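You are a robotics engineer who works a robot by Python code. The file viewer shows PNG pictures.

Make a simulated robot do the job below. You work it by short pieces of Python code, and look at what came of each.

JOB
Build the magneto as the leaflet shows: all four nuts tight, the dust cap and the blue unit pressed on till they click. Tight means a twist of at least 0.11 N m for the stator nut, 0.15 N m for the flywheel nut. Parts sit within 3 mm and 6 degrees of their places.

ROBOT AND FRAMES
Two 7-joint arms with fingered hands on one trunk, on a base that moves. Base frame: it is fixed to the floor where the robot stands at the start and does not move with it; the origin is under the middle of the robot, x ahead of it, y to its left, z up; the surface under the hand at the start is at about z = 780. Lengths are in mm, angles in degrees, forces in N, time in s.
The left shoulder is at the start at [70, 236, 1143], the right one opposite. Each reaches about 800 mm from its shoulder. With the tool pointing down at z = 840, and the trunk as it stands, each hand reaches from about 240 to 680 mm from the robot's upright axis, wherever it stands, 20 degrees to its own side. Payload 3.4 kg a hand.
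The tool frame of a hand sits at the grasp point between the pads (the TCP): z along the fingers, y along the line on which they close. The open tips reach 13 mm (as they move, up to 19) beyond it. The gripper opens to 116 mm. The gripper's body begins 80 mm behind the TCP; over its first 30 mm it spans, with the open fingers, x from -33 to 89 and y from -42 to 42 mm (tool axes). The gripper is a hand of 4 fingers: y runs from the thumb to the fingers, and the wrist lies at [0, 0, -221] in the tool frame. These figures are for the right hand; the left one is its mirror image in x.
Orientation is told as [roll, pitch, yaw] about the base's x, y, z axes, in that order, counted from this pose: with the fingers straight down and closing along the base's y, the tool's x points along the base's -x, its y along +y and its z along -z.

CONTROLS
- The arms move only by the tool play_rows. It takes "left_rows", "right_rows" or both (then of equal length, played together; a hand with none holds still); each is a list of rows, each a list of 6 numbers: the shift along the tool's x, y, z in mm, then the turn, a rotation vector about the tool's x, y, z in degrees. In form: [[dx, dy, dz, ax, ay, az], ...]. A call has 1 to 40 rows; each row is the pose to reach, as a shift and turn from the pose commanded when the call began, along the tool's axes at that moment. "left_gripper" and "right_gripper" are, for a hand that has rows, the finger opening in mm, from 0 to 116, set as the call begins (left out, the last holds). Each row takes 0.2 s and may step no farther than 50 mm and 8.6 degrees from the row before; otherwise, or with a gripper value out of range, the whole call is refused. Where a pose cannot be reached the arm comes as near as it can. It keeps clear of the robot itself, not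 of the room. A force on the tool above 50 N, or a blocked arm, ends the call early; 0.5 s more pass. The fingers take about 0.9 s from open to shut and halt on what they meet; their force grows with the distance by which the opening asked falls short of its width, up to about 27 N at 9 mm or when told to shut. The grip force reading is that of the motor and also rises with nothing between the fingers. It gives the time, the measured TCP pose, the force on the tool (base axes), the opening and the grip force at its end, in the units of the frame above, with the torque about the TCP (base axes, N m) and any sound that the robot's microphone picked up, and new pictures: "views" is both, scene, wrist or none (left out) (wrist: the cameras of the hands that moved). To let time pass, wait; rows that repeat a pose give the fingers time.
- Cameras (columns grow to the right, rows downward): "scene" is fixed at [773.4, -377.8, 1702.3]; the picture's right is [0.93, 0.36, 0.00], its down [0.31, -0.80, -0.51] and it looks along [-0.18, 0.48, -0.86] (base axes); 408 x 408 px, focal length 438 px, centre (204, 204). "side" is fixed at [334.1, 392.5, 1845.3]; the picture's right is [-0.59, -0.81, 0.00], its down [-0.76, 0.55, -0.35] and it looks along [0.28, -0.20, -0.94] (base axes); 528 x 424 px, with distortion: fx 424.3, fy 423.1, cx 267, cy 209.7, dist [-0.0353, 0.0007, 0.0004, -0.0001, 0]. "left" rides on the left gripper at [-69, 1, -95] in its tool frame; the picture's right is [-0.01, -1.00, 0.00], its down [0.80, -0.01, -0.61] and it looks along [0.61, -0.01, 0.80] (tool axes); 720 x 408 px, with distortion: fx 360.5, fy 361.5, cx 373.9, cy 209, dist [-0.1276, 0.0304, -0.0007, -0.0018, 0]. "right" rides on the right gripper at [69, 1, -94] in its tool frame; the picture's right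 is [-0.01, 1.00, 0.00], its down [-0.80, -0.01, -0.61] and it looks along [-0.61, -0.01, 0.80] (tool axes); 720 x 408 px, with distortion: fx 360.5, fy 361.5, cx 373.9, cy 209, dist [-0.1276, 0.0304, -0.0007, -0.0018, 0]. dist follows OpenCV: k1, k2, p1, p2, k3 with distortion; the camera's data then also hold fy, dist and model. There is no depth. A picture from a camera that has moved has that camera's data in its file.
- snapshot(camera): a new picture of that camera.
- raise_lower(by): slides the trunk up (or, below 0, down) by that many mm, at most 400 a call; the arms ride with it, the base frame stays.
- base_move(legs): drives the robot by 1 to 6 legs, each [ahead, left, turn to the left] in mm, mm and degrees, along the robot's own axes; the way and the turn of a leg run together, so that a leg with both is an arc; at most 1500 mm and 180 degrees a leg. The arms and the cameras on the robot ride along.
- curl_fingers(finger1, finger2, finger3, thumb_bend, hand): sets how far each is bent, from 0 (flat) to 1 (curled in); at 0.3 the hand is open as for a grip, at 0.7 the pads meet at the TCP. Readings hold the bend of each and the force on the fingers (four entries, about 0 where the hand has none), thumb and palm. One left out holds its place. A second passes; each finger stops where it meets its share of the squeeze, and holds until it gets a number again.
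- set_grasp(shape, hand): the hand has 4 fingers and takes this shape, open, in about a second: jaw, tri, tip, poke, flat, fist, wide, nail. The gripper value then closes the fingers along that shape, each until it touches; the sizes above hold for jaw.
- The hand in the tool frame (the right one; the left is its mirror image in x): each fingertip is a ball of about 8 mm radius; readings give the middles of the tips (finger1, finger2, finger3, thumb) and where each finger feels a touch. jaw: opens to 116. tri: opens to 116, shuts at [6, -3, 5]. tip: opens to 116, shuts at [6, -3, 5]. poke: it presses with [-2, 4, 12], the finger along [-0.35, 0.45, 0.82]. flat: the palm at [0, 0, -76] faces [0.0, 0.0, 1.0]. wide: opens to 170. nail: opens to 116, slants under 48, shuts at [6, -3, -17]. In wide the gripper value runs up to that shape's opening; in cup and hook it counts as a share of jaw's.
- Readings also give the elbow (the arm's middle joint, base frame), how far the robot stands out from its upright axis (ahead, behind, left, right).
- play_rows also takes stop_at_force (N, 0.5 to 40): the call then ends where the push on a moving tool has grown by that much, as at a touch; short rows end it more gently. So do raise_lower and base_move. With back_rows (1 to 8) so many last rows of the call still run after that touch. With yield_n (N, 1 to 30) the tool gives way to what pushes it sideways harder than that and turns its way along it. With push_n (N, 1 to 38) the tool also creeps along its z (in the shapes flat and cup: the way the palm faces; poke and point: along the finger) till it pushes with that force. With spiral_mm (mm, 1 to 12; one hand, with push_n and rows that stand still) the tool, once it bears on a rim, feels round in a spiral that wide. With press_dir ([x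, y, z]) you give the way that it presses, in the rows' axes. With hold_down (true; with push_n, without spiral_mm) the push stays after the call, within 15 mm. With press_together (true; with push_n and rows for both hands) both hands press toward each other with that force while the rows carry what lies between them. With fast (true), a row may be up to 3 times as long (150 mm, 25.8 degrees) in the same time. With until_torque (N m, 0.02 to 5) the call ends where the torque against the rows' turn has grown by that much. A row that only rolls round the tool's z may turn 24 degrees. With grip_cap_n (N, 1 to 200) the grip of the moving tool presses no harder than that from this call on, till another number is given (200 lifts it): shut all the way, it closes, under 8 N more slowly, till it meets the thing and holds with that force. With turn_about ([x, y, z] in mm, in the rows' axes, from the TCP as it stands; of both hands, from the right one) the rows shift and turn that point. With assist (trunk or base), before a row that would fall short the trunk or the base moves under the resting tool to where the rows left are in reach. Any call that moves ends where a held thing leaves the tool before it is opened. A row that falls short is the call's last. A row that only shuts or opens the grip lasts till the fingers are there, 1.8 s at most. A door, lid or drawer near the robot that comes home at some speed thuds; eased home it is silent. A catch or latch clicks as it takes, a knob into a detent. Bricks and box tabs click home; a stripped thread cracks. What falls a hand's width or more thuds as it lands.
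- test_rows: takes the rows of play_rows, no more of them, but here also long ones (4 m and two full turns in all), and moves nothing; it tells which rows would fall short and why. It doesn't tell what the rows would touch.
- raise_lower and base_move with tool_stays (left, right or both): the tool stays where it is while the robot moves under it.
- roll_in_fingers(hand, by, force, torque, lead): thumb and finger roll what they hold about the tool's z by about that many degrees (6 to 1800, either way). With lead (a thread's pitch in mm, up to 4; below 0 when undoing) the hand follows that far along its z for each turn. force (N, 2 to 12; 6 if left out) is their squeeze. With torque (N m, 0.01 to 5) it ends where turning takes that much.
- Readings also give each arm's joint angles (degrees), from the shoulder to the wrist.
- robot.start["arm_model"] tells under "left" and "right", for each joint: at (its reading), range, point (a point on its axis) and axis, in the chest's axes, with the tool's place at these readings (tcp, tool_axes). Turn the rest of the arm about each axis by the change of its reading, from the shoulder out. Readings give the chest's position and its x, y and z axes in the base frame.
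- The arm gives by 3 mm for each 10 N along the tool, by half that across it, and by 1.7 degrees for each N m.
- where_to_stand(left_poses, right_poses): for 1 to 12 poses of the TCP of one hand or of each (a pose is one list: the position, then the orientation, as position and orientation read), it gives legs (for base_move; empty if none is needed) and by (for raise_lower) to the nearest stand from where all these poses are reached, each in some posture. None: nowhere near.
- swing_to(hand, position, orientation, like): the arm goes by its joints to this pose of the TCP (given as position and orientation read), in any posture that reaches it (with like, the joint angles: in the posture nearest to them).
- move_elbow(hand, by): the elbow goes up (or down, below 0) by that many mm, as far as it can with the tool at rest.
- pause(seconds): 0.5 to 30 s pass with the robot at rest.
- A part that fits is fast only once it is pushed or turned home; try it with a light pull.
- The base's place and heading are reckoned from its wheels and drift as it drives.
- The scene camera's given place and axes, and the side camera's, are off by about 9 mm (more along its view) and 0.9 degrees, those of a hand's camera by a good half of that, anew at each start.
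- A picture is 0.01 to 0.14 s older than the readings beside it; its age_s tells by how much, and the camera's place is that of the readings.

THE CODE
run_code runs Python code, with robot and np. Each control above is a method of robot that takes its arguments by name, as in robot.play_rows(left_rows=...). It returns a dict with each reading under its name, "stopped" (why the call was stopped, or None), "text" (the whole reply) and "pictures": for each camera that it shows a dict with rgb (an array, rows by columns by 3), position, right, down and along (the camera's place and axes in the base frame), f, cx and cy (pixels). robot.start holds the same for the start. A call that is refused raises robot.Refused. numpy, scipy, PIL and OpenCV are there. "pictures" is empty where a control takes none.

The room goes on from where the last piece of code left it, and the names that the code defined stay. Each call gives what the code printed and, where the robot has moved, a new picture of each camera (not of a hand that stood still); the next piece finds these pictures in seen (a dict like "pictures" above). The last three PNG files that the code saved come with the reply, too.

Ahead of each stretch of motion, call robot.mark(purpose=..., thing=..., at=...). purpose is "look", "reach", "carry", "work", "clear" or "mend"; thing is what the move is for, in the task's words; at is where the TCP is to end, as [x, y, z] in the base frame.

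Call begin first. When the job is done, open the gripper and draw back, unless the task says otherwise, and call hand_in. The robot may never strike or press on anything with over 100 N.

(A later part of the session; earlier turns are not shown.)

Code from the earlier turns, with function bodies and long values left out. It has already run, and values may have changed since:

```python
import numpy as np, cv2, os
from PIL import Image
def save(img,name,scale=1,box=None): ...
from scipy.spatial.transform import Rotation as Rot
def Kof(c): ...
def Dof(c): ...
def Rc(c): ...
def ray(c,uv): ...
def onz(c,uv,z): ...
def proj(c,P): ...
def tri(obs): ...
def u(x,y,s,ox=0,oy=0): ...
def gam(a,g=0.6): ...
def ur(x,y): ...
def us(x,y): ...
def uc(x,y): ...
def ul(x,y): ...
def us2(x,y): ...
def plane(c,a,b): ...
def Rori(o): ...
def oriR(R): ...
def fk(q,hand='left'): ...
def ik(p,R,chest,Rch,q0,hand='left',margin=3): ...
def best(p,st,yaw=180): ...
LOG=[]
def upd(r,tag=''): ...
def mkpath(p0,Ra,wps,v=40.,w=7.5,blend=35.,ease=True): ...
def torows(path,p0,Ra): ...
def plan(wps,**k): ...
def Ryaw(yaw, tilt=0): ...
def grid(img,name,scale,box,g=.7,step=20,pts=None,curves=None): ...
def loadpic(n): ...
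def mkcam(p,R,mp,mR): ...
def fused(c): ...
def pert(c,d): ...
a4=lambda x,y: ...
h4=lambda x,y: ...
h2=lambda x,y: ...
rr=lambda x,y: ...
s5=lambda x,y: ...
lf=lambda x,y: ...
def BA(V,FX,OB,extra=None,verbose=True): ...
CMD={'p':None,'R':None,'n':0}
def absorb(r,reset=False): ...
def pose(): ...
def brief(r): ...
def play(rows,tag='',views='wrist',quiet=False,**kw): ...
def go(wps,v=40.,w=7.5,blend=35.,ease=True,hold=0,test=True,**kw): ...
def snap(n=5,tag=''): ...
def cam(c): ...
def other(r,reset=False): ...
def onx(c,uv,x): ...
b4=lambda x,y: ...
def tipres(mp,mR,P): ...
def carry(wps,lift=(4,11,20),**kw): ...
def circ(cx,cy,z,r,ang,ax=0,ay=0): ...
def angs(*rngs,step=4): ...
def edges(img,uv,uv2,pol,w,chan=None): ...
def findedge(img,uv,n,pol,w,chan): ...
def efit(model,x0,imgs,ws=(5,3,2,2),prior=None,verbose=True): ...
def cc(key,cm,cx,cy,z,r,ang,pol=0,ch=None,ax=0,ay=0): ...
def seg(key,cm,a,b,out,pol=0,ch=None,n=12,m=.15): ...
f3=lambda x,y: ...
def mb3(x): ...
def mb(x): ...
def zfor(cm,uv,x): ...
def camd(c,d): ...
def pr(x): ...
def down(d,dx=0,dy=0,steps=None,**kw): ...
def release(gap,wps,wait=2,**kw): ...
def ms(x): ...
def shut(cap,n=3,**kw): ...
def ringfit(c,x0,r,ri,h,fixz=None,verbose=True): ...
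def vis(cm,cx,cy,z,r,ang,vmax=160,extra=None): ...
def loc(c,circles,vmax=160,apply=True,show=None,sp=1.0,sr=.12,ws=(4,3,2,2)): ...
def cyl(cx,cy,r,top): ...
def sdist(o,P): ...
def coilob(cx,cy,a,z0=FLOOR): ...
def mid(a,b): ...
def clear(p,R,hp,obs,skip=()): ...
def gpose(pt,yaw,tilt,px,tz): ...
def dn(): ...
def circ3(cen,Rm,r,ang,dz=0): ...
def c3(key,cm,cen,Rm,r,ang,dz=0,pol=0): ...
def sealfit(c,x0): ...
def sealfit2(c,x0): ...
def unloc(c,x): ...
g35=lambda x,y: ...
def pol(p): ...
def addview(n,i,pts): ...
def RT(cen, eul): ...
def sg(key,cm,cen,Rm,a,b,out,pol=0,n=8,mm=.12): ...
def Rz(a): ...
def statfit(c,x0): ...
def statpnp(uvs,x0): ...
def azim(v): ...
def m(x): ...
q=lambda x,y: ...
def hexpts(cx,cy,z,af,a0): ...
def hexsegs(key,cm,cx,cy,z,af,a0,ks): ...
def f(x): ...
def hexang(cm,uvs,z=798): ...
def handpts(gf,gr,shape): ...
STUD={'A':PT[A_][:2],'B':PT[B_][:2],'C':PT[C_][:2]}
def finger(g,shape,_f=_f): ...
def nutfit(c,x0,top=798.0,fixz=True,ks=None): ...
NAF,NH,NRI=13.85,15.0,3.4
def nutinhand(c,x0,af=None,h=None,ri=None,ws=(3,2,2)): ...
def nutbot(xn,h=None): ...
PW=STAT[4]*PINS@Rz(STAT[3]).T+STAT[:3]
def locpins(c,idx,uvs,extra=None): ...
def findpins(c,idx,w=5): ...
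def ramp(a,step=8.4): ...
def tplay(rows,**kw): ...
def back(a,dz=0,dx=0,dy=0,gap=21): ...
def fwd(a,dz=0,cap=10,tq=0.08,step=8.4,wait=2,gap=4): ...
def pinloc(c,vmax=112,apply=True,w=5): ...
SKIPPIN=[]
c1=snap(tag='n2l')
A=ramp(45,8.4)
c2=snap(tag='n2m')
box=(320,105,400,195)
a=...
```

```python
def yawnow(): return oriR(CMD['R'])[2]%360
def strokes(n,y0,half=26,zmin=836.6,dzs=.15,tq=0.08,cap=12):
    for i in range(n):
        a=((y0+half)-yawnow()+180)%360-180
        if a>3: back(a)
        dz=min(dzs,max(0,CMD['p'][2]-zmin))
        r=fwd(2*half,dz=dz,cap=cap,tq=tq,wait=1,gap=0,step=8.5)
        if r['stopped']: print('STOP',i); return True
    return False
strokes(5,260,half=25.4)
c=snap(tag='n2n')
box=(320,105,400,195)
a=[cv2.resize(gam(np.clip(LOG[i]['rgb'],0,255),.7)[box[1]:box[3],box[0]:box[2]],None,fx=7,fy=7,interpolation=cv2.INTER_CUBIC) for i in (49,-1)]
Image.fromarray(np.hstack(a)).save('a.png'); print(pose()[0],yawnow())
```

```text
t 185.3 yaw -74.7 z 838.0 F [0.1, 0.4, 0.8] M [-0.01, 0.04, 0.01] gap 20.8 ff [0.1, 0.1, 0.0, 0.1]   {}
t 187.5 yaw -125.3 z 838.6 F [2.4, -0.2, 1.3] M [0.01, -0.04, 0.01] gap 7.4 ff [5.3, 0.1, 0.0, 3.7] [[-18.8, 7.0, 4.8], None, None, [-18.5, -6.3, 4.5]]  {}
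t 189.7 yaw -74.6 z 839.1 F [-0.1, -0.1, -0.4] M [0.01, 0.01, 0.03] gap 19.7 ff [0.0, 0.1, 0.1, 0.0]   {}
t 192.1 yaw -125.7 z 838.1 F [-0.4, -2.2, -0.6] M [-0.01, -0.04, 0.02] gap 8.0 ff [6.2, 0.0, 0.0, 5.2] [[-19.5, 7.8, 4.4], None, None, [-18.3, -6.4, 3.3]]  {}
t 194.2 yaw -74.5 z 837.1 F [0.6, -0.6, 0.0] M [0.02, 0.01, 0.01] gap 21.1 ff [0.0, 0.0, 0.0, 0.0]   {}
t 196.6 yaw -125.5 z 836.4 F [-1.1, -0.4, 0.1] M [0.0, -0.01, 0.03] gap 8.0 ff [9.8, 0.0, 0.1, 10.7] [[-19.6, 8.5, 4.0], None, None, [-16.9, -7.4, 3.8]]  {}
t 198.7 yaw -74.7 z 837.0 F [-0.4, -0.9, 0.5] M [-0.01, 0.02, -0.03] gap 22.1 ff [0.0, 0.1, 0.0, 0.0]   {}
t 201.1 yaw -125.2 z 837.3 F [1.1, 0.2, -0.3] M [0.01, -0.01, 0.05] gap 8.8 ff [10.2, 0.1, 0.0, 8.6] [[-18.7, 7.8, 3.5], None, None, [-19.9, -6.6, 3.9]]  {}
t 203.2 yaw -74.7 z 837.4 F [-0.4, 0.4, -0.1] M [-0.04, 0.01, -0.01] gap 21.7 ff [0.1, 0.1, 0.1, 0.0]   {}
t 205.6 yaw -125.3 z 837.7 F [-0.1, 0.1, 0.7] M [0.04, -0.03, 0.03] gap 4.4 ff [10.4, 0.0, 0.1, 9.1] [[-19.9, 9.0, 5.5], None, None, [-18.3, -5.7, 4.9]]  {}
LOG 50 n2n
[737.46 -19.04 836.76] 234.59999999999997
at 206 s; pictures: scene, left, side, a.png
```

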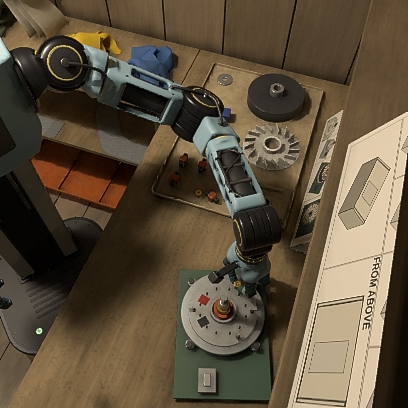

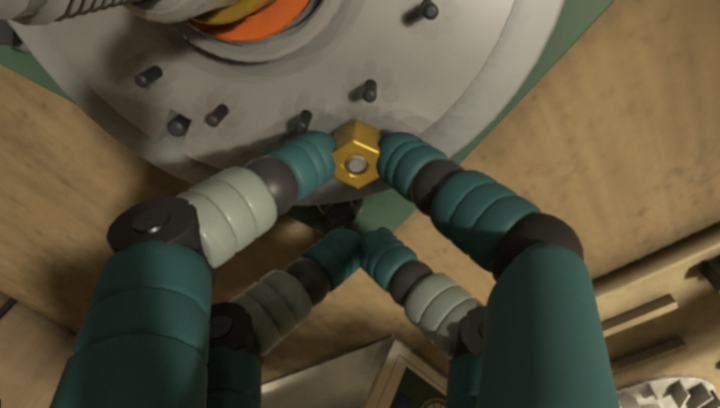

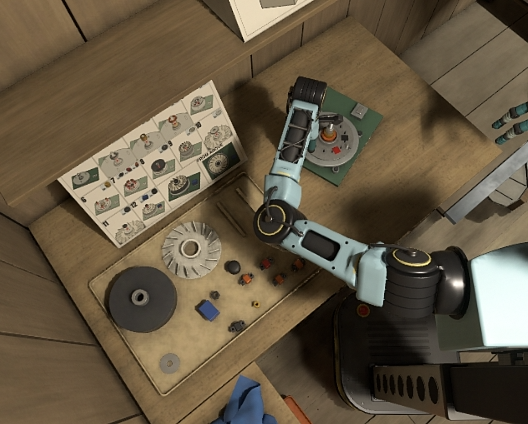

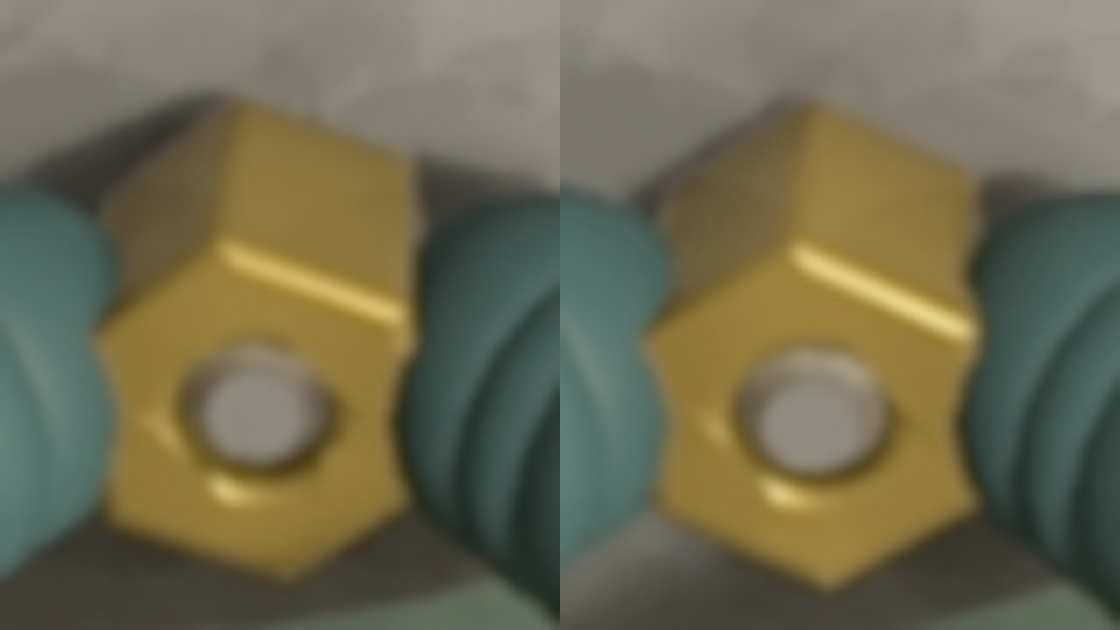

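```python
def strokes(n,y0,half=25.4,zmin=836.3,dzs=.15,tq=0.08,cap=18,wait=2,og=20):
    for i in range(n):
        a=((y0+half)-yawnow()+180)%360-180
        if a>3: back(a,gap=og)
        dz=min(dzs,max(0,CMD['p'][2]-zmin))
        r=fwd(2*half,dz=dz,cap=cap,tq=tq,wait=wait,gap=0,step=8.5)
        if r['stopped']: print('STOP',i); return True
    return False
strokes(4,260)
c=snap(tag='n2o')
a=[cv2.resize(gam(np.clip(LOG[i]['rgb'],0,255),.7)[box[1]:box[3],box[0]:box[2]],None,fx=7,fy=7,interpolation=cv2.INTER_CUBIC) for i in (-2,-1)]
Image.fromarray(np.hstack(a)).save('a.png'); print(pose()[0],yawnow())
```

```text
t 207.8 yaw -74.7 z 837.0 F [-1.6, 0.1, 0.4] M [0.02, 0.01, 0.03] gap 20.5 ff [0.0, 0.0, 0.0, 0.1]   {}
t 210.4 yaw -125.6 z 837.0 F [-0.6, -2.0, 0.2] M [-0.04, -0.04, 0.0] gap 4.9 ff [15.3, 0.0, 0.0, 14.5] [[-18.7, 8.6, 5.1], None, None, [-18.5, -6.6, 5.4]]  {}
t 212.5 yaw -74.6 z 836.5 F [0.2, -0.6, -0.1] M [0.0, -0.02, 0.0] gap 19.7 ff [0.0, 0.0, 0.0, 0.1]   {}
t 215.0 yaw -125.2 z 836.1 F [-0.5, -0.8, 0.3] M [0.03, -0.01, -0.03] gap 9.1 ff [15.1, 0.1, 0.0, 15.5] [[-18.8, 7.7, 3.9], None, None, [-18.1, -7.5, 4.0]]  {}
t 217.2 yaw -74.6 z 836.9 F [0.6, -0.1, 0.5] M [-0.02, 0.02, -0.03] gap 18.5 ff [0.1, 0.1, 0.0, 0.2]   {}
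t 219.5 yaw -125.2 z 837.5 F [0.0, -1.1, 0.5] M [0.02, -0.04, 0.03] gap 7.7 ff [7.8, 0.1, 0.0, 7.1] [[-19.6, 8.5, 4.7], None, None, [-17.0, -6.5, 4.1]]  {}
t 221.7 yaw -74.2 z 838.1 F [-0.1, 0.0, 0.0] M [-0.02, 0.0, -0.01] gap 20.8 ff [0.1, 0.0, 0.0, 0.0]   {}
t 224.1 yaw -125.4 z 837.4 F [1.3, 1.2, 0.6] M [0.04, -0.06, 0.04] gap 8.4 ff [13.7, 0.0, 0.0, 13.2] [[-17.7, 7.4, 3.8], None, None, [-20.1, -8.1, 4.4]]  {}
LOG 51 n2o
[737.46 -19.04 836.32] 234.59999999999997
at 224 s; pictures: scene, left, side, a.png
```

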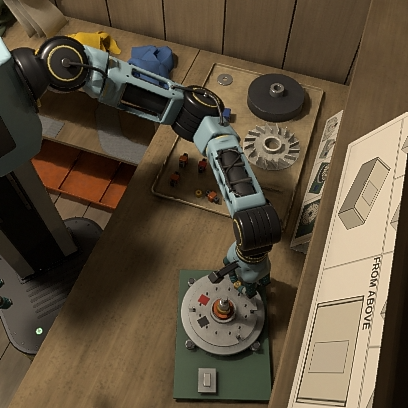

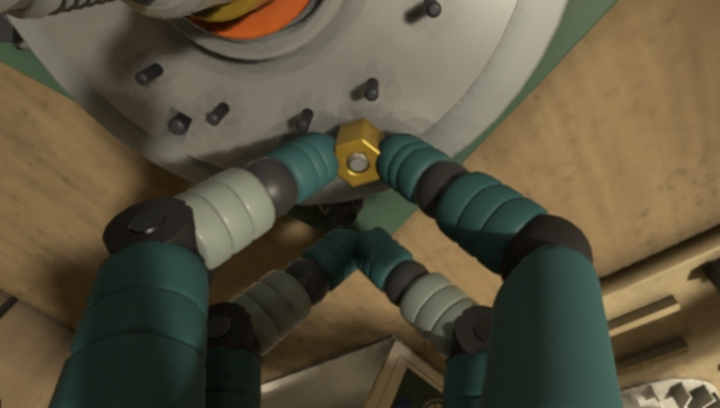

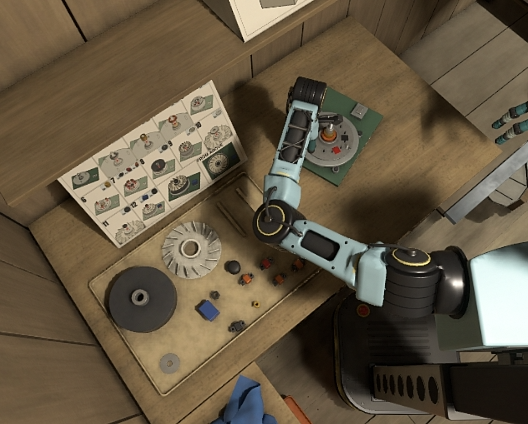

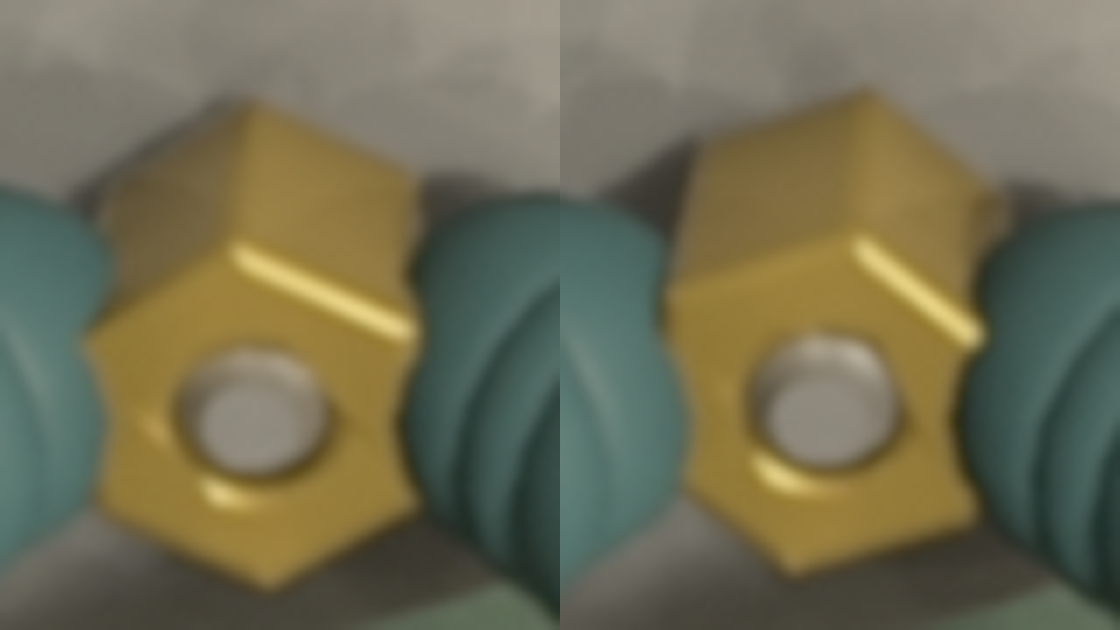

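```python
def nutz(c,a0,xy=(727.6,-35.1),z0=835.,show=None,rs=2.2):
    cm=cam(c); az=azim(cm['position']-np.array([xy[0],xy[1],0]))
    far=[k for k in range(6) if np.cos(np.radians(a0+60*k-az))<-.5]; near=[k for k in range(6) if np.cos(np.radians(a0+60*k-az))>.5]
    def m(x):
        cx,cy,z,a=x
        return hexsegs(0,cm,cx,cy,z,NAF,a,far)+hexsegs(0,cm,cx,cy,z-NH,NAF,a,near)
    x,cu=efit(m,[xy[0],xy[1],z0,a0],{0:c['rgb']},ws=(4,3,2,2),prior=lambda x:np.array([(x[2]-z0)/.01]),verbose=False)
    return x,cu
for i in (45,46,47,48,49,50,51):
    c=LOG[i]
    try:
        c0=dict(c); 
        cm=cam(c0); uv0=proj(cm,PW); dep=(PW-cm['position'])@cm['along']
        idx=[j for j in range(12) if 10<uv0[j][1]<112 and 60<uv0[j][0]<660 and dep[j]>40]
        print(i,idx,uv0[idx].round(0).tolist())
    except Exception as e: print(e)
grid(LOG[51]['rgb'],'a.png',3,(120,0,480,220),pts=proj(cam(LOG[51]),PW))
```

```text
45 [5, 6, 8, 9] [[128.0, 55.0], [198.0, 105.0], [362.0, 100.0], [433.0, 26.0]]
46 [7, 10] [[346.0, 92.0], [573.0, 93.0]]
47 [7, 10] [[346.0, 93.0], [574.0, 93.0]]
48 [7, 10] [[346.0, 93.0], [574.0, 93.0]]
49 [5, 6, 8, 9] [[147.0, 47.0], [216.0, 99.0], [382.0, 97.0], [455.0, 25.0]]
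50 [5, 8, 9] [[143.0, 81.0], [372.0, 95.0], [434.0, 10.0]]
51 [5, 8, 9] [[142.0, 82.0], [372.0, 96.0], [434.0, 11.0]]
at 224 s; pictures: a.png
```

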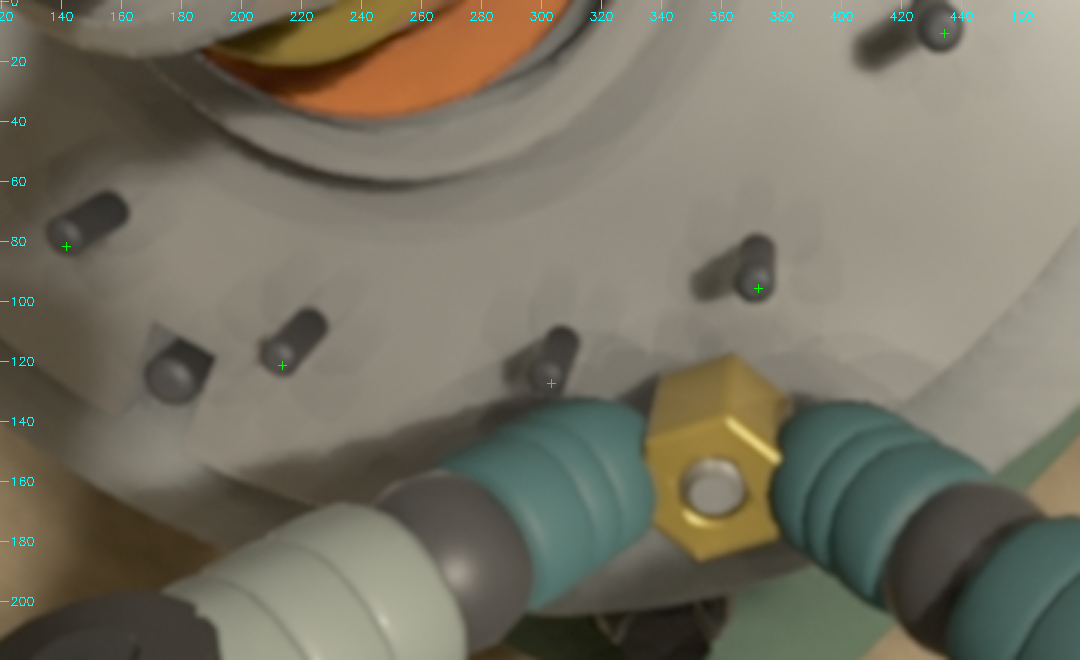

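```python
def nutdrop(c,xy,z0=834.5,rs=2.1,zs=836.8):
    cm=cam(c); az=azim(cm['position']-np.array([xy[0],xy[1],0])); best=None
    xs,cs=efit(lambda x:[cc(0,cm,x[0],x[1],zs,x[2],angs((0,345),step=15),-1)],[xy[0],xy[1],rs],{0:c['rgb']},ws=(3,2,2),verbose=False)
    return xs,cs
def hexscore(c,xy,z,a0):
    cm=cam(c); H=np.array(hexpts(xy[0],xy[1],z,NAF,a0)); return proj(cm,H)
outs=[]
for i in (45,49,50,51):
    c=dict(LOG[i]); 
    cm=cam(c); uv0=proj(cm,PW); idx=[j for j in (5,6,7,8,9) if 8<uv0[j][1]<128 and 60<uv0[j][0]<660]
    if i in(50,51): idx=[5,6,8,9]
    uv=findpins(c,idx,6); x=locpins(c,idx,uv)
    c['pe']=c['pe']+x[:3]; c['Re']=Rot.from_rotvec(np.radians(x[3:])).as_matrix()@c['Re']
    # yellow mask -> silhouette
    im=c['rgb']; m=(im[...,0]-im[...,2])/(im[...,0]+im[...,2]+1)
    cm=cam(c); p=proj(cm,np.array([[727.64,-35.11,z] for z in (818.5,820.5,822.5,833.5,835.5,837.5)]))
    sub=m[105:200,315:405]>.3
    from scipy.ndimage import binary_fill_holes,label
    L,n=label(sub); sub=binary_fill_holes(L==np.argmax(np.bincount(L.ravel())[1:])+1)
    ys,xs=np.nonzero(sub); print(i,c['pe'],'sil centre',xs.mean()+315,ys.mean()+105,'ext',ys.min()+105,ys.max()+105,'axis',p.round(1).tolist())
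    outs.append(c)
```

```text
loc [-0.01  0.   -0.07 -0.02  0.01 -0.04] 0.3
45 [730.44 -15.86 835.84] sil centre 341.26928520877567 160.04317055909414 ext 124 193 axis [[342.0, 139.0], [341.4, 141.8], [340.9, 144.7], [337.4, 162.4], [336.7, 166.0], [336.0, 169.7]]
loc [-0.88  0.45  0.22 -0.08 -0.06  0.13] 2.5
49 [734.09 -17.2  837.73] sil centre 357.3407320872274 154.49571651090343 ext 120 188 axis [[355.3, 135.0], [354.9, 137.7], [354.6, 140.5], [352.5, 157.7], [352.1, 161.2], [351.7, 164.7]]
loc [-0.93  0.41  0.29 -0.02 -0.02  0.1 ] 0.4
50 [736.53 -18.63 837.05] sil centre 357.04731018695156 155.04463945059138 ext 120 189 axis [[354.9, 136.7], [354.5, 139.5], [354.2, 142.4], [352.1, 159.9], [351.7, 163.4], [351.3, 167.0]]
loc [-0.18  0.59  0.39 -0.04 -0.04  0.18] 0.4
51 [737.28 -18.46 836.71] sil centre 358.4228371005456 152.65705378020266 ext 118 187 axis [[356.4, 135.6], [356.1, 138.4], [355.8, 141.3], [353.9, 158.8], [353.5, 162.3], [353.1, 165.9]]
at 224 s; pictures: none, as the robot has not moved
```

```python
strokes(5,260,half=24,zmin=836.0)
c=snap(tag='n2p')
a=[cv2.resize(gam(np.clip(LOG[i]['rgb'],0,255),.7)[box[1]:box[3],box[0]:box[2]],None,fx=7,fy=7,interpolation=cv2.INTER_CUBIC) for i in (-2,-1)]
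Image.fromarray(np.hstack(a)).save('a.png'); print(pose()[0],yawnow())
```

```text
t 226.2 yaw -76.2 z 837.5 F [-0.3, -0.7, -0.1] M [0.01, -0.02, -0.01] gap 21.5 ff [0.1, 0.1, 0.0, 0.0]   {}
t 228.7 yaw -124.2 z 837.5 F [-1.5, -1.8, 0.7] M [0.03, 0.0, 0.04] gap 6.4 ff [16.3, 0.0, 0.0, 16.8] [[-19.4, 8.2, 3.8], None, None, [-18.2, -6.3, 3.8]]  {}
t 230.9 yaw -75.9 z 837.0 F [-0.3, -0.8, 0.0] M [0.02, 0.01, -0.02] gap 18.7 ff [0.0, 0.0, 0.0, 0.1]   {}
t 233.5 yaw -123.8 z 836.4 F [-0.6, 0.5, 1.4] M [0.03, -0.02, 0.01] gap 7.6 ff [7.3, 0.1, 0.0, 7.2] [[-18.5, 8.1, 3.1], None, None, [-20.2, -7.1, 3.5]]  {}
t 235.6 yaw -75.9 z 837.1 F [-0.1, -0.6, -0.5] M [-0.01, 0.02, -0.03] gap 22.4 ff [0.1, 0.0, 0.0, 0.0]   {}
t 238.1 yaw -123.9 z 836.4 F [-1.4, -0.2, -0.5] M [0.03, -0.03, -0.01] gap 8.5 ff [14.4, 0.0, 0.0, 15.5] [[-19.0, 7.9, 4.9], None, None, [-17.0, -5.9, 2.2]]  {}
t 240.3 yaw -75.9 z 838.4 F [-0.2, 0.7, 0.3] M [0.02, 0.01, -0.03] gap 19.8 ff [0.0, 0.0, 0.0, 0.1]   {}
t 243.2 yaw -124.0 z 835.3 F [-0.2, -2.1, -0.8] M [0.06, -0.07, 0.07] gap 8.9 ff [15.1, 0.1, 0.1, 14.5] [[-19.8, 8.5, 3.6], None, None, [-16.9, -6.6, 2.5]]  {}
t 245.4 yaw -75.9 z 838.3 F [0.0, -0.3, 0.1] M [0.01, 0.01, -0.01] gap 19.7 ff [0.1, 0.0, 0.0, 0.1]   {}
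t 247.8 yaw -123.8 z 837.7 F [0.8, 0.3, 0.4] M [0.04, -0.06, 0.02] gap 9.4 ff [14.8, 0.0, 0.0, 14.0] [[-17.5, 8.0, 3.9], None, None, [-18.8, -6.3, 3.0]]  {}
LOG 52 n2p
[737.08 -18.8  836.02] 235.99999999999997
at 248 s; pictures: scene, side, a.png
```

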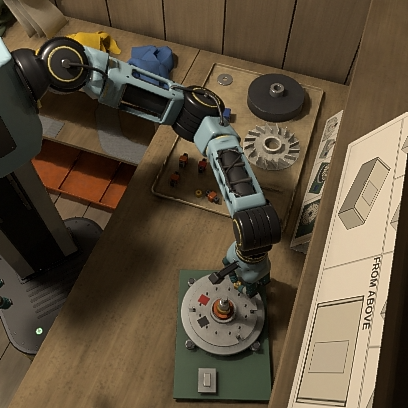

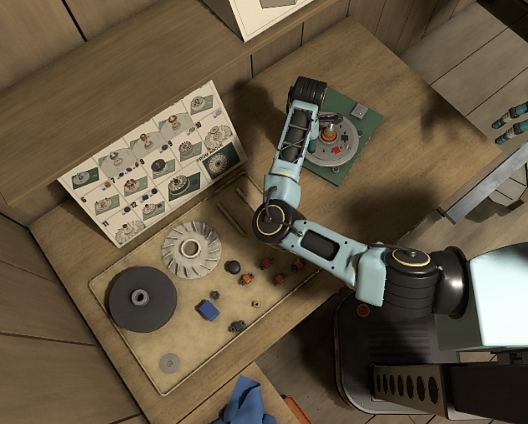

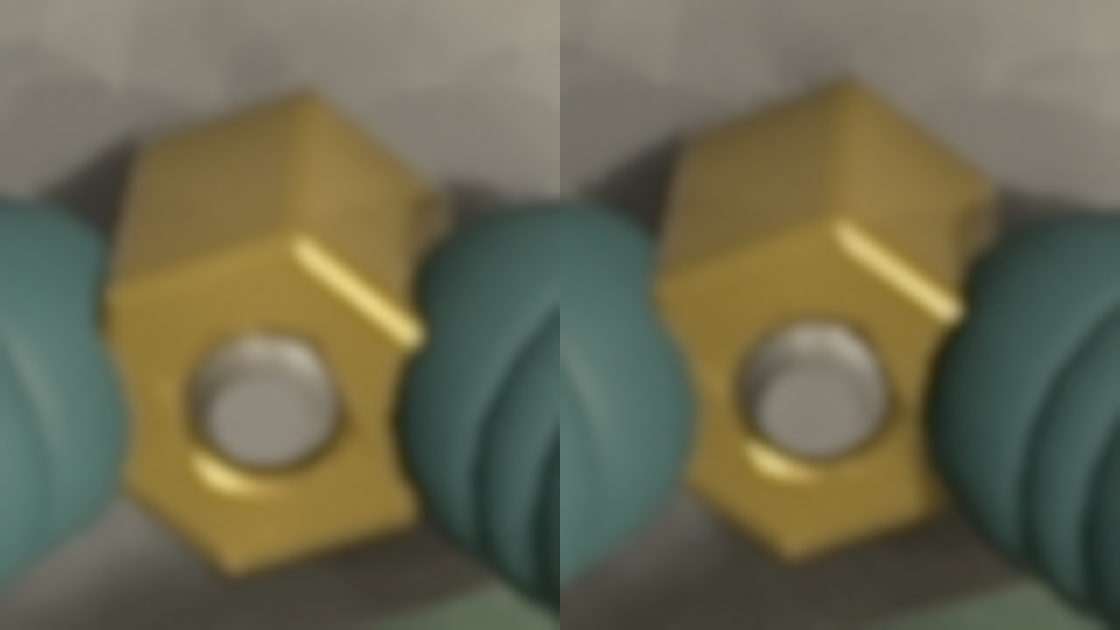

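```python
def nutheight(c,stud='B',idx=None,apply=False):
    c=dict(c); cm=cam(c); uv0=proj(cm,PW); dep=(PW-cm['position'])@cm['along']
    if idx is None: idx=[j for j in range(12) if 8<uv0[j][1]<122 and 60<uv0[j][0]<660 and dep[j]>40 and j not in SKIPPIN]
    uv=findpins(c,idx,6); x=locpins(c,idx,uv)
    c['pe']=c['pe']+x[:3]; c['Re']=Rot.from_rotvec(np.radians(x[3:])).as_matrix()@c['Re']
    if apply: CMD['p']=c['pe'].copy(); CMD['R']=c['Re'].copy()
    im=c['rgb']; m=(im[...,0]-im[...,2])/(im[...,0]+im[...,2]+1)
    zs=np.arange(815,845,.5); p=proj(cam(c),np.array([[*STUD[stud],z] for z in zs]))
    sub=m[95:205,315:405]>.3
    L,n=label(sub); sub=binary_fill_holes(L==np.argmax(np.bincount(L.ravel())[1:])+1)
    ys,xs=np.nonzero(sub); z=np.interp(ys.mean()+95,p[:,1],zs)
    print('idx',idx,'pe',c['pe'],'nut mid z',z.round(2),'du',(xs.mean()+315-np.interp(z,zs,p[:,0])).round(1)); return c
for i in (51,52): c=nutheight(LOG[i],idx=[5,6,8,9])
grid(LOG[52]['rgb'],'a.png',3,(120,0,480,220),pts=proj(cam(c),np.r_[PW,[[*STUD['B'],836.8]]]))
```

```text
loc [-0.18  0.59  0.39 -0.04 -0.04  0.18] 0.4
idx [5, 6, 8, 9] pe [737.28 -18.46 836.71] nut mid z 829.86 du 3.9
loc [-0.56  0.95  1.04 -0.03 -0.03  0.18] 0.3
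idx [5, 6, 8, 9] pe [736.53 -17.85 837.06] nut mid z 828.81 du 3.7
at 248 s; pictures: a.png
```

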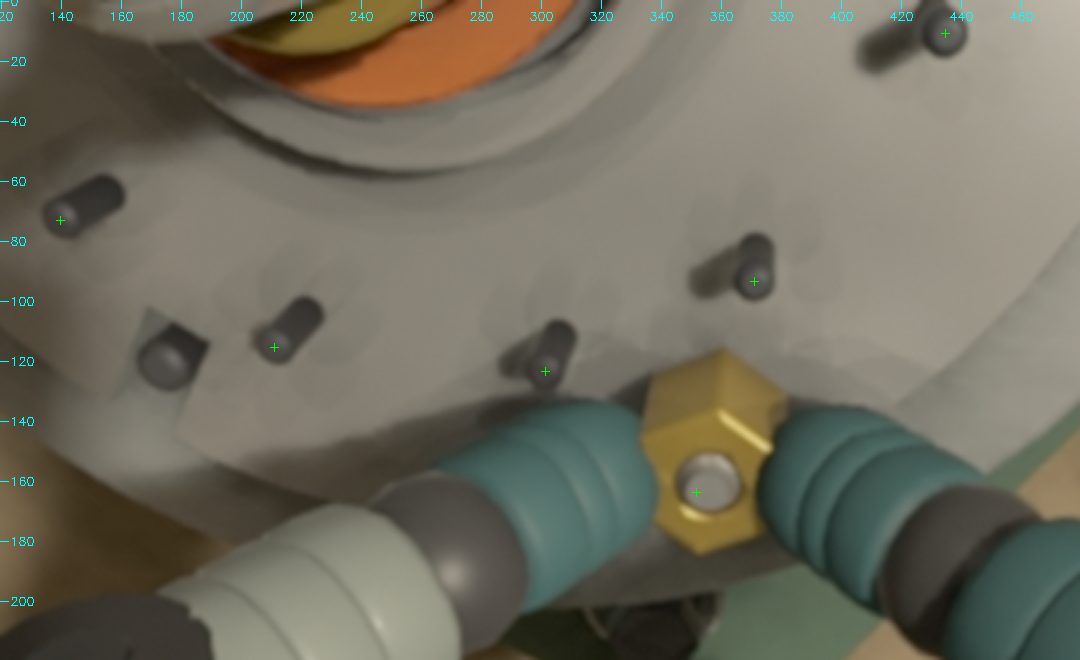

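```python
CMD['p'][2]=836.9
back(45.2,dz=1.2,gap=20)
r=fwd(42.4,dz=0.1,cap=18,tq=.08,wait=2,gap=0,step=8.5)
if not r['stopped']: strokes(3,260,half=21.2,zmin=835.2)
c=snap(tag='n2q')
a=[cv2.resize(gam(np.clip(LOG[i]['rgb'],0,255),.7)[box[1]:box[3],box[0]:box[2]],None,fx=7,fy=7,interpolation=cv2.INTER_CUBIC) for i in (-2,-1)]
Image.fromarray(np.hstack(a)).save('a.png'); print(pose()[0],yawnow())
```

```text
t 250.7 yaw -78.9 z 835.4 F [-0.5, -0.4, 0.1] M [0.02, -0.02, -0.01] gap 19.5 ff [0.0, 0.0, 0.0, 0.1]   {}
t 253.1 yaw -121.2 z 834.6 F [1.8, -0.1, -0.5] M [0.0, -0.01, 0.05] gap 7.3 ff [14.2, 0.0, 0.0, 12.8] [[-18.7, 8.2, 4.2], None, None, [-17.8, -6.3, 4.3]]  {}
t 255.2 yaw -78.8 z 836.3 F [-0.6, -0.1, -0.4] M [0.0, -0.01, 0.0] gap 19.7 ff [0.1, 0.0, 0.0, 0.0]   {}
t 257.8 yaw -121.1 z 834.9 F [-0.5, 0.4, -0.6] M [0.01, -0.04, -0.01] gap 8.5 ff [14.6, 0.0, 0.0, 15.1] [[-17.6, 7.5, 3.8], None, None, [-19.9, -5.7, 3.4]]  {}
t 260.5 yaw -78.9 z 835.6 F [-0.1, 0.3, -0.2] M [0.04, 0.01, 0.01] gap 20.6 ff [0.1, 0.1, 0.1, 0.1]   {}
t 263.3 yaw -121.1 z 833.9 F [-0.4, 0.0, 0.0] M [0.08, -0.04, 0.02] gap 7.8 ff [15.2, 0.0, 0.1, 16.0] [[-19.4, 7.8, 3.9], None, None, [-18.3, -7.1, 3.6]]  {}
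t 266.2 yaw -79.0 z 835.4 F [-0.1, -0.3, 0.0] M [0.0, 0.02, 0.0] gap 20.7 ff [0.0, 0.0, 0.1, 0.0]   {}
t 268.5 yaw -121.4 z 833.9 F [-0.7, -1.6, 0.7] M [0.03, -0.06, 0.02] gap 8.0 ff [15.4, 0.0, 0.0, 14.8] [[-18.3, 7.9, 3.5], None, None, [-19.8, -7.3, 3.0]]  {}
LOG 53 n2q
[736.31 -18.34 835.22] 238.79999999999995
at 268 s; pictures: scene, left, side, a.png
```

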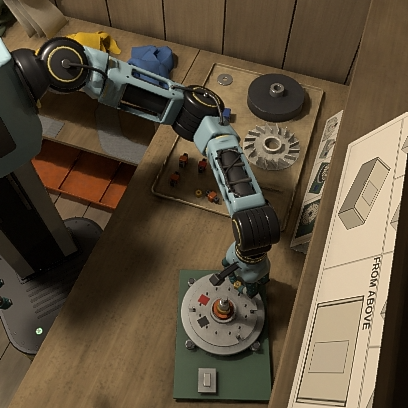

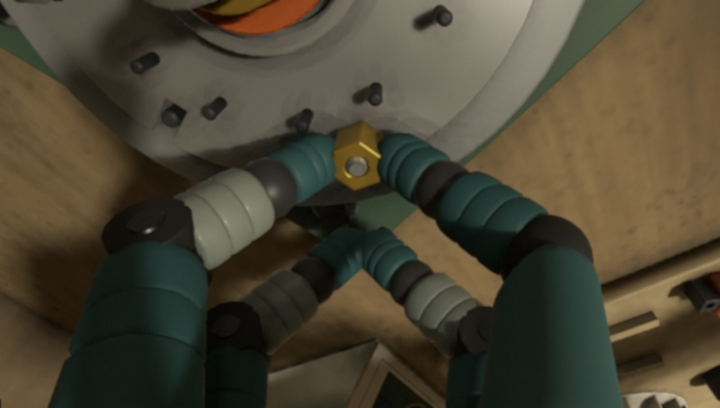

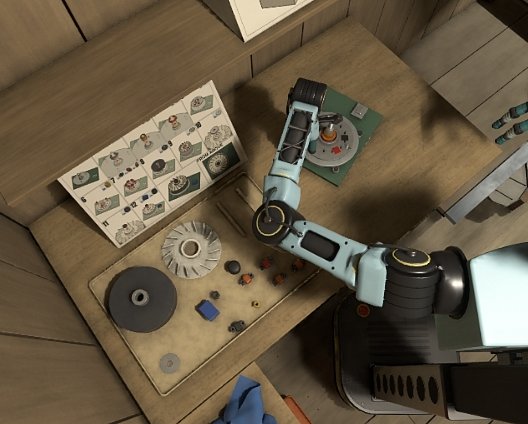

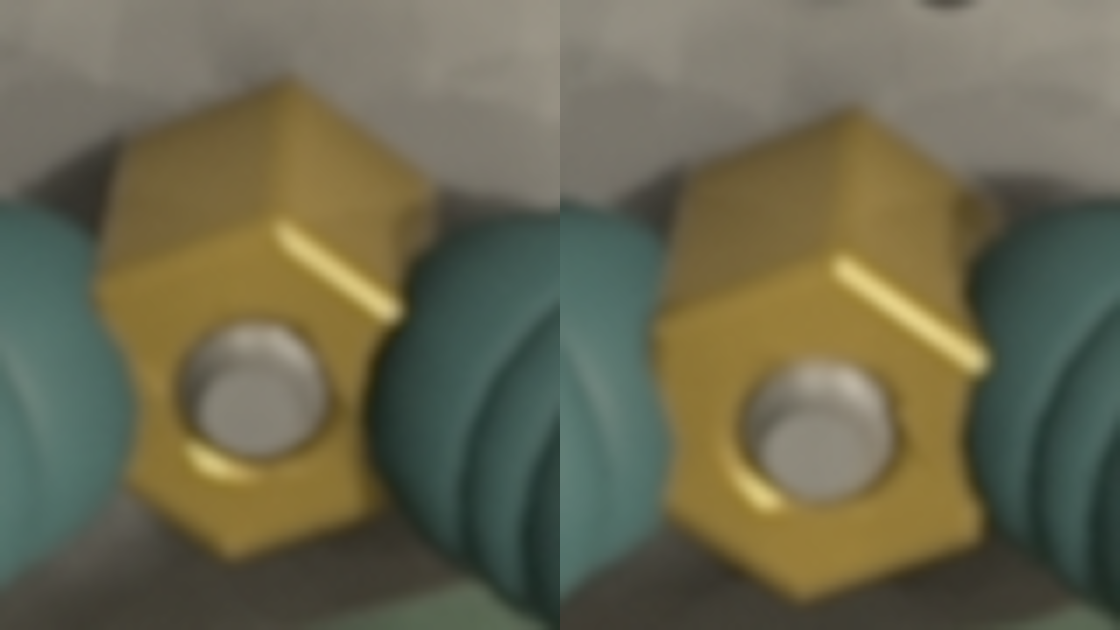

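```python
c53=nutheight(LOG[53],idx=[5,6,8,9])
grid(LOG[47]['rgb'],'a.png',3,(240,0,640,220),pts=proj(cam(LOG[47]),np.r_[PW,[[*STUD['B'],836.8]]]))
grid(LOG[53]['rgb'],'b.png',8,(310,100,410,200),step=10)
```

```text
loc [-0.33  0.48 -1.11 -0.01 -0.01  0.  ] 0.1
idx [5, 6, 8, 9] pe [735.98 -17.86 834.11] nut mid z 829.49 du 3.7
at 268 s; pictures: a.png, b.png
```

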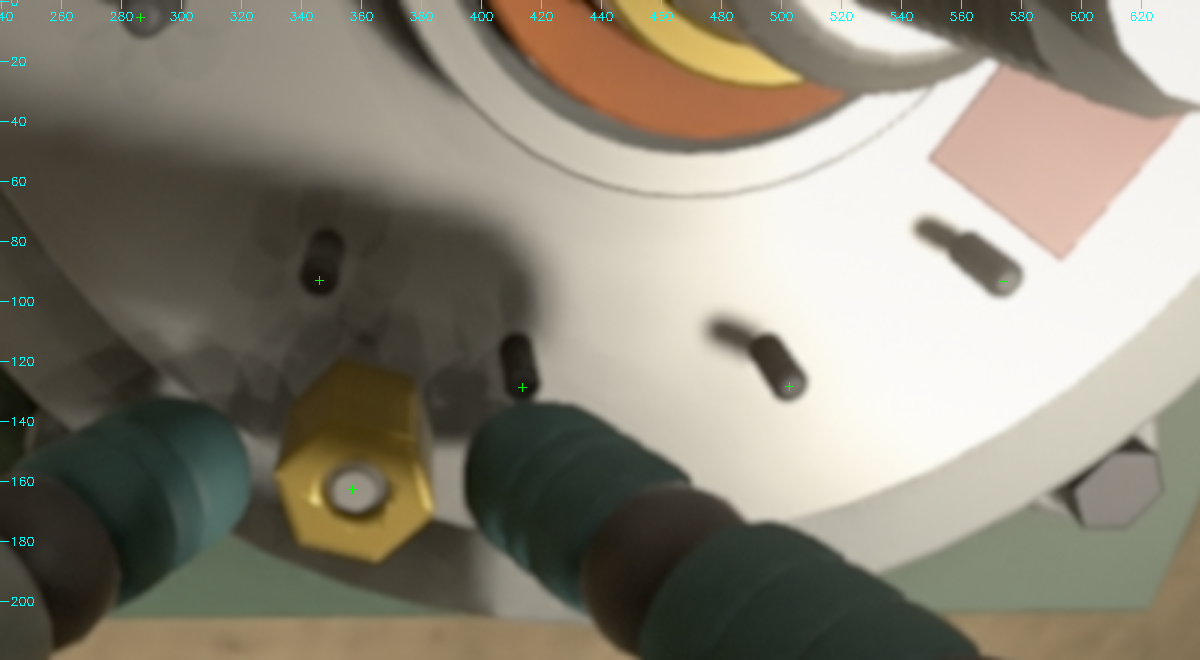

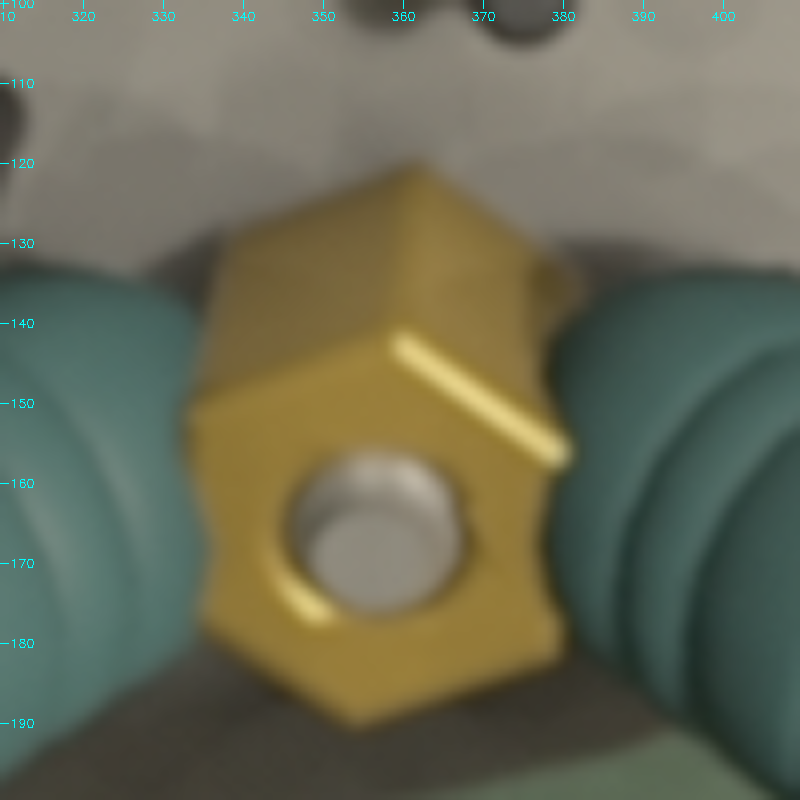

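```python
def studrel(c,xy=None,stud='B',z0=834.5,verbose=True):
    xy=STUD[stud] if xy is None else xy
    im=cv2.resize(c['rgb'].astype(np.float32),None,fx=1,fy=1); cm=cam(c)
    m=(im[...,0]-im[...,2])/(im[...,0]+im[...,2]+1)
    X0,Y0=305,90
    sub=m[Y0:215,X0:415]>.3; L,n=label(sub); s=L==np.argmax(np.bincount(L.ravel())[1:])+1; f=binary_fill_holes(s); hole=f&~s
    ys,xs=np.nonzero(hole); hc=np.array([xs.mean()+X0,ys.mean()+Y0])
    p=onz(cm,hc,z0); az=azim(cm['position']-p)
    best=None
    for a0 in range(0,60,6):
        far=[k for k in range(6) if np.cos(np.radians(a0+60*k-az))<-.55]; near=[k for k in range(6) if np.cos(np.radians(a0+60*k-az))>.55]
        mm=lambda x:hexsegs(0,cm,x[0],x[1],z0,NAF,x[2],far)+hexsegs(0,cm,x[0],x[1],z0-NH,NAF,x[2],near)
        try: x,cu=efit(mm,[p[0],p[1],a0],{0:m[...,None].repeat(3,2)*255},ws=(4,3,2),verbose=False)
        except Exception as e: continue
        H=proj(cm,np.r_[hexpts(x[0],x[1],z0,NAF,x[2]),hexpts(x[0],x[1],z0-NH,NAF,x[2])]); hull=cv2.convexHull(((H-[X0,Y0])*16).astype(np.int32))
        M=np.zeros(f.shape,np.uint8); cv2.fillConvexPoly(M,hull,1,shift=4); sc=((M>0)^f).sum()
        if best is None or sc<best[0]: best=(sc,x)
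    x=best[1]; pc=proj(cm,[x[0],x[1],z0])[0]; k=proj(cm,[x[0],x[1],z0+1])[0][1]-pc[1]
    # flat top face of the stud
    big=cv2.resize(im[int(hc[1])-16:int(hc[1])+18,int(hc[0])-16:int(hc[0])+18],None,fx=6,fy=6,interpolation=cv2.INTER_CUBIC)
    c0=big[16*6+10:16*6+22,16*6-6:16*6+10].reshape(-1,3).mean(0); d=np.abs(big-c0).max(2)<.07*c0.max(); d=cv2.morphologyEx(d.astype(np.uint8),cv2.MORPH_OPEN,np.ones((15,15),np.uint8))
    L,n=label(d); t=L==L[16*6+16,16*6]; ys,xs=np.nonzero(t); vb=(ys.max()+.5)/6-.5+int(hc[1])-16
    if verbose: print(c['i'],'hex',x[2]%60,'xy',x[:2],'hole dv',(hc[1]-pc[1]).round(2),'stud far edge dv',(vb-pc[1]).round(2),'-> mm',((vb-pc[1])/k).round(2),'score',best[0])
    return x
for i in range(45,54): studrel(LOG[i])
```

```text
45 hex 26.605843111974913 xy [728.04 -33.09] hole dv -2.83 stud far edge dv 2.92 -> mm 1.61 score 267
46 hex 29.18250296131953 xy [726.92 -32.81] hole dv -2.77 stud far edge dv 3.06 -> mm 1.74 score 229
47 hex 32.9266987099463 xy [726.93 -33.31] hole dv -2.12 stud far edge dv 3.75 -> mm 2.13 score 238
48 hex 28.742108463775473 xy [727.37 -33.02] hole dv -2.02 stud far edge dv 4.06 -> mm 2.3 score 322
49 hex 38.75980781388533 xy [727.92 -33.08] hole dv -3.2 stud far edge dv 2.98 -> mm 1.68 score 323
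50 hex 25.806464474154946 xy [728.44 -33.87] hole dv -2.74 stud far edge dv 4.43 -> mm 2.48 score 240
51 hex 13.04379444777394 xy [727.38 -34.11] hole dv -2.59 stud far edge dv 5.2 -> mm 2.9 score 351
52 hex 16.534371638362902 xy [727.37 -34.97] hole dv -2.59 stud far edge dv 5.34 -> mm 2.99 score 450
53 hex 21.901804244464532 xy [727.92 -33.94] hole dv -1.64 stud far edge dv 6.77 -> mm 3.7 score 296
at 268 s; pictures: none, as the robot has not moved
```

```python
strokes(6,260,half=21.2,zmin=835.2)
c=snap(tag='n2r'); studrel(c)
a=[cv2.resize(gam(np.clip(LOG[i]['rgb'],0,255),.7)[box[1]:box[3],box[0]:box[2]],None,fx=7,fy=7,interpolation=cv2.INTER_CUBIC) for i in (-2,-1)]
Image.fromarray(np.hstack(a)).save('a.png'); print(pose()[0],yawnow())
```

```text
t 270.6 yaw -78.7 z 836.4 F [-0.9, -0.6, 1.4] M [0.01, -0.01, 0.0] gap 19.8 ff [0.1, 0.0, 0.1, 0.0]   {}
t 273.0 yaw -121.2 z 834.6 F [1.4, 0.0, 0.0] M [0.01, -0.01, 0.02] gap 8.6 ff [8.7, 0.1, 0.0, 7.6] [[-20.4, 7.9, 3.8], None, None, [-17.0, -6.5, 4.7]]  {}
t 275.1 yaw -78.9 z 835.2 F [0.6, -0.4, -0.7] M [0.04, 0.03, 0.0] gap 19.5 ff [0.0, 0.1, 0.0, 0.0]   {}
t 277.7 yaw -121.1 z 835.1 F [-1.8, 0.0, -0.3] M [0.06, -0.05, 0.01] gap 7.7 ff [15.1, 0.1, 0.0, 15.9] [[-17.5, 7.6, 3.9], None, None, [-18.4, -6.1, 4.8]]  {}
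t 280.5 yaw -79.0 z 834.9 F [-0.6, 0.0, -0.2] M [-0.01, 0.0, 0.0] gap 19.2 ff [0.0, 0.0, 0.0, 0.1]   {}
t 282.8 yaw -121.4 z 834.8 F [1.1, -0.4, -0.1] M [0.03, -0.07, 0.02] gap 6.2 ff [17.9, 0.1, 0.1, 16.2] [[-18.8, 8.0, 4.5], None, None, [-18.2, -7.2, 4.1]]  {}
t 285.0 yaw -78.7 z 837.2 F [-0.4, 0.1, -0.3] M [0.02, -0.02, 0.04] gap 20.2 ff [0.0, 0.1, 0.0, 0.1]   {}
t 287.6 yaw -121.1 z 835.1 F [-1.3, 0.9, 0.0] M [0.04, -0.05, -0.02] gap 5.6 ff [17.5, 0.0, 0.0, 18.7] [[-19.7, 7.9, 4.8], None, None, [-17.9, -6.8, 4.0]]  {}
t 290.3 yaw -78.9 z 834.9 F [-0.8, 0.8, 0.2] M [0.01, 0.0, 0.0] gap 20.2 ff [0.1, 0.1, 0.0, 0.0]   {}
t 293.0 yaw -121.3 z 834.0 F [1.2, 1.7, -0.8] M [0.06, -0.06, 0.04] gap 9.2 ff [14.2, 0.0, 0.1, 14.6] [[-18.1, 7.8, 4.4], None, None, [-20.1, -6.9, 2.8]]  {}
t 295.9 yaw -79.1 z 835.3 F [0.3, 0.7, -0.1] M [-0.02, -0.04, -0.01] gap 18.9 ff [0.1, 0.1, 0.1, 0.1]   {}
t 298.0 yaw -121.4 z 835.2 F [-0.8, 0.5, 0.6] M [0.03, -0.03, -0.01] gap 6.8 ff [16.6, 0.0, 0.1, 16.5] [[-18.8, 8.1, 4.9], None, None, [-17.7, -6.7, 3.8]]  {}
LOG 54 n2r
54 hex 32.6544306544564 xy [727.56 -33.97] hole dv -2.31 stud far edge dv 6.23 -> mm 3.41 score 354
[736.31 -18.34 835.22] 238.79999999999995
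at 298 s; pictures: scene, side, a.png
```

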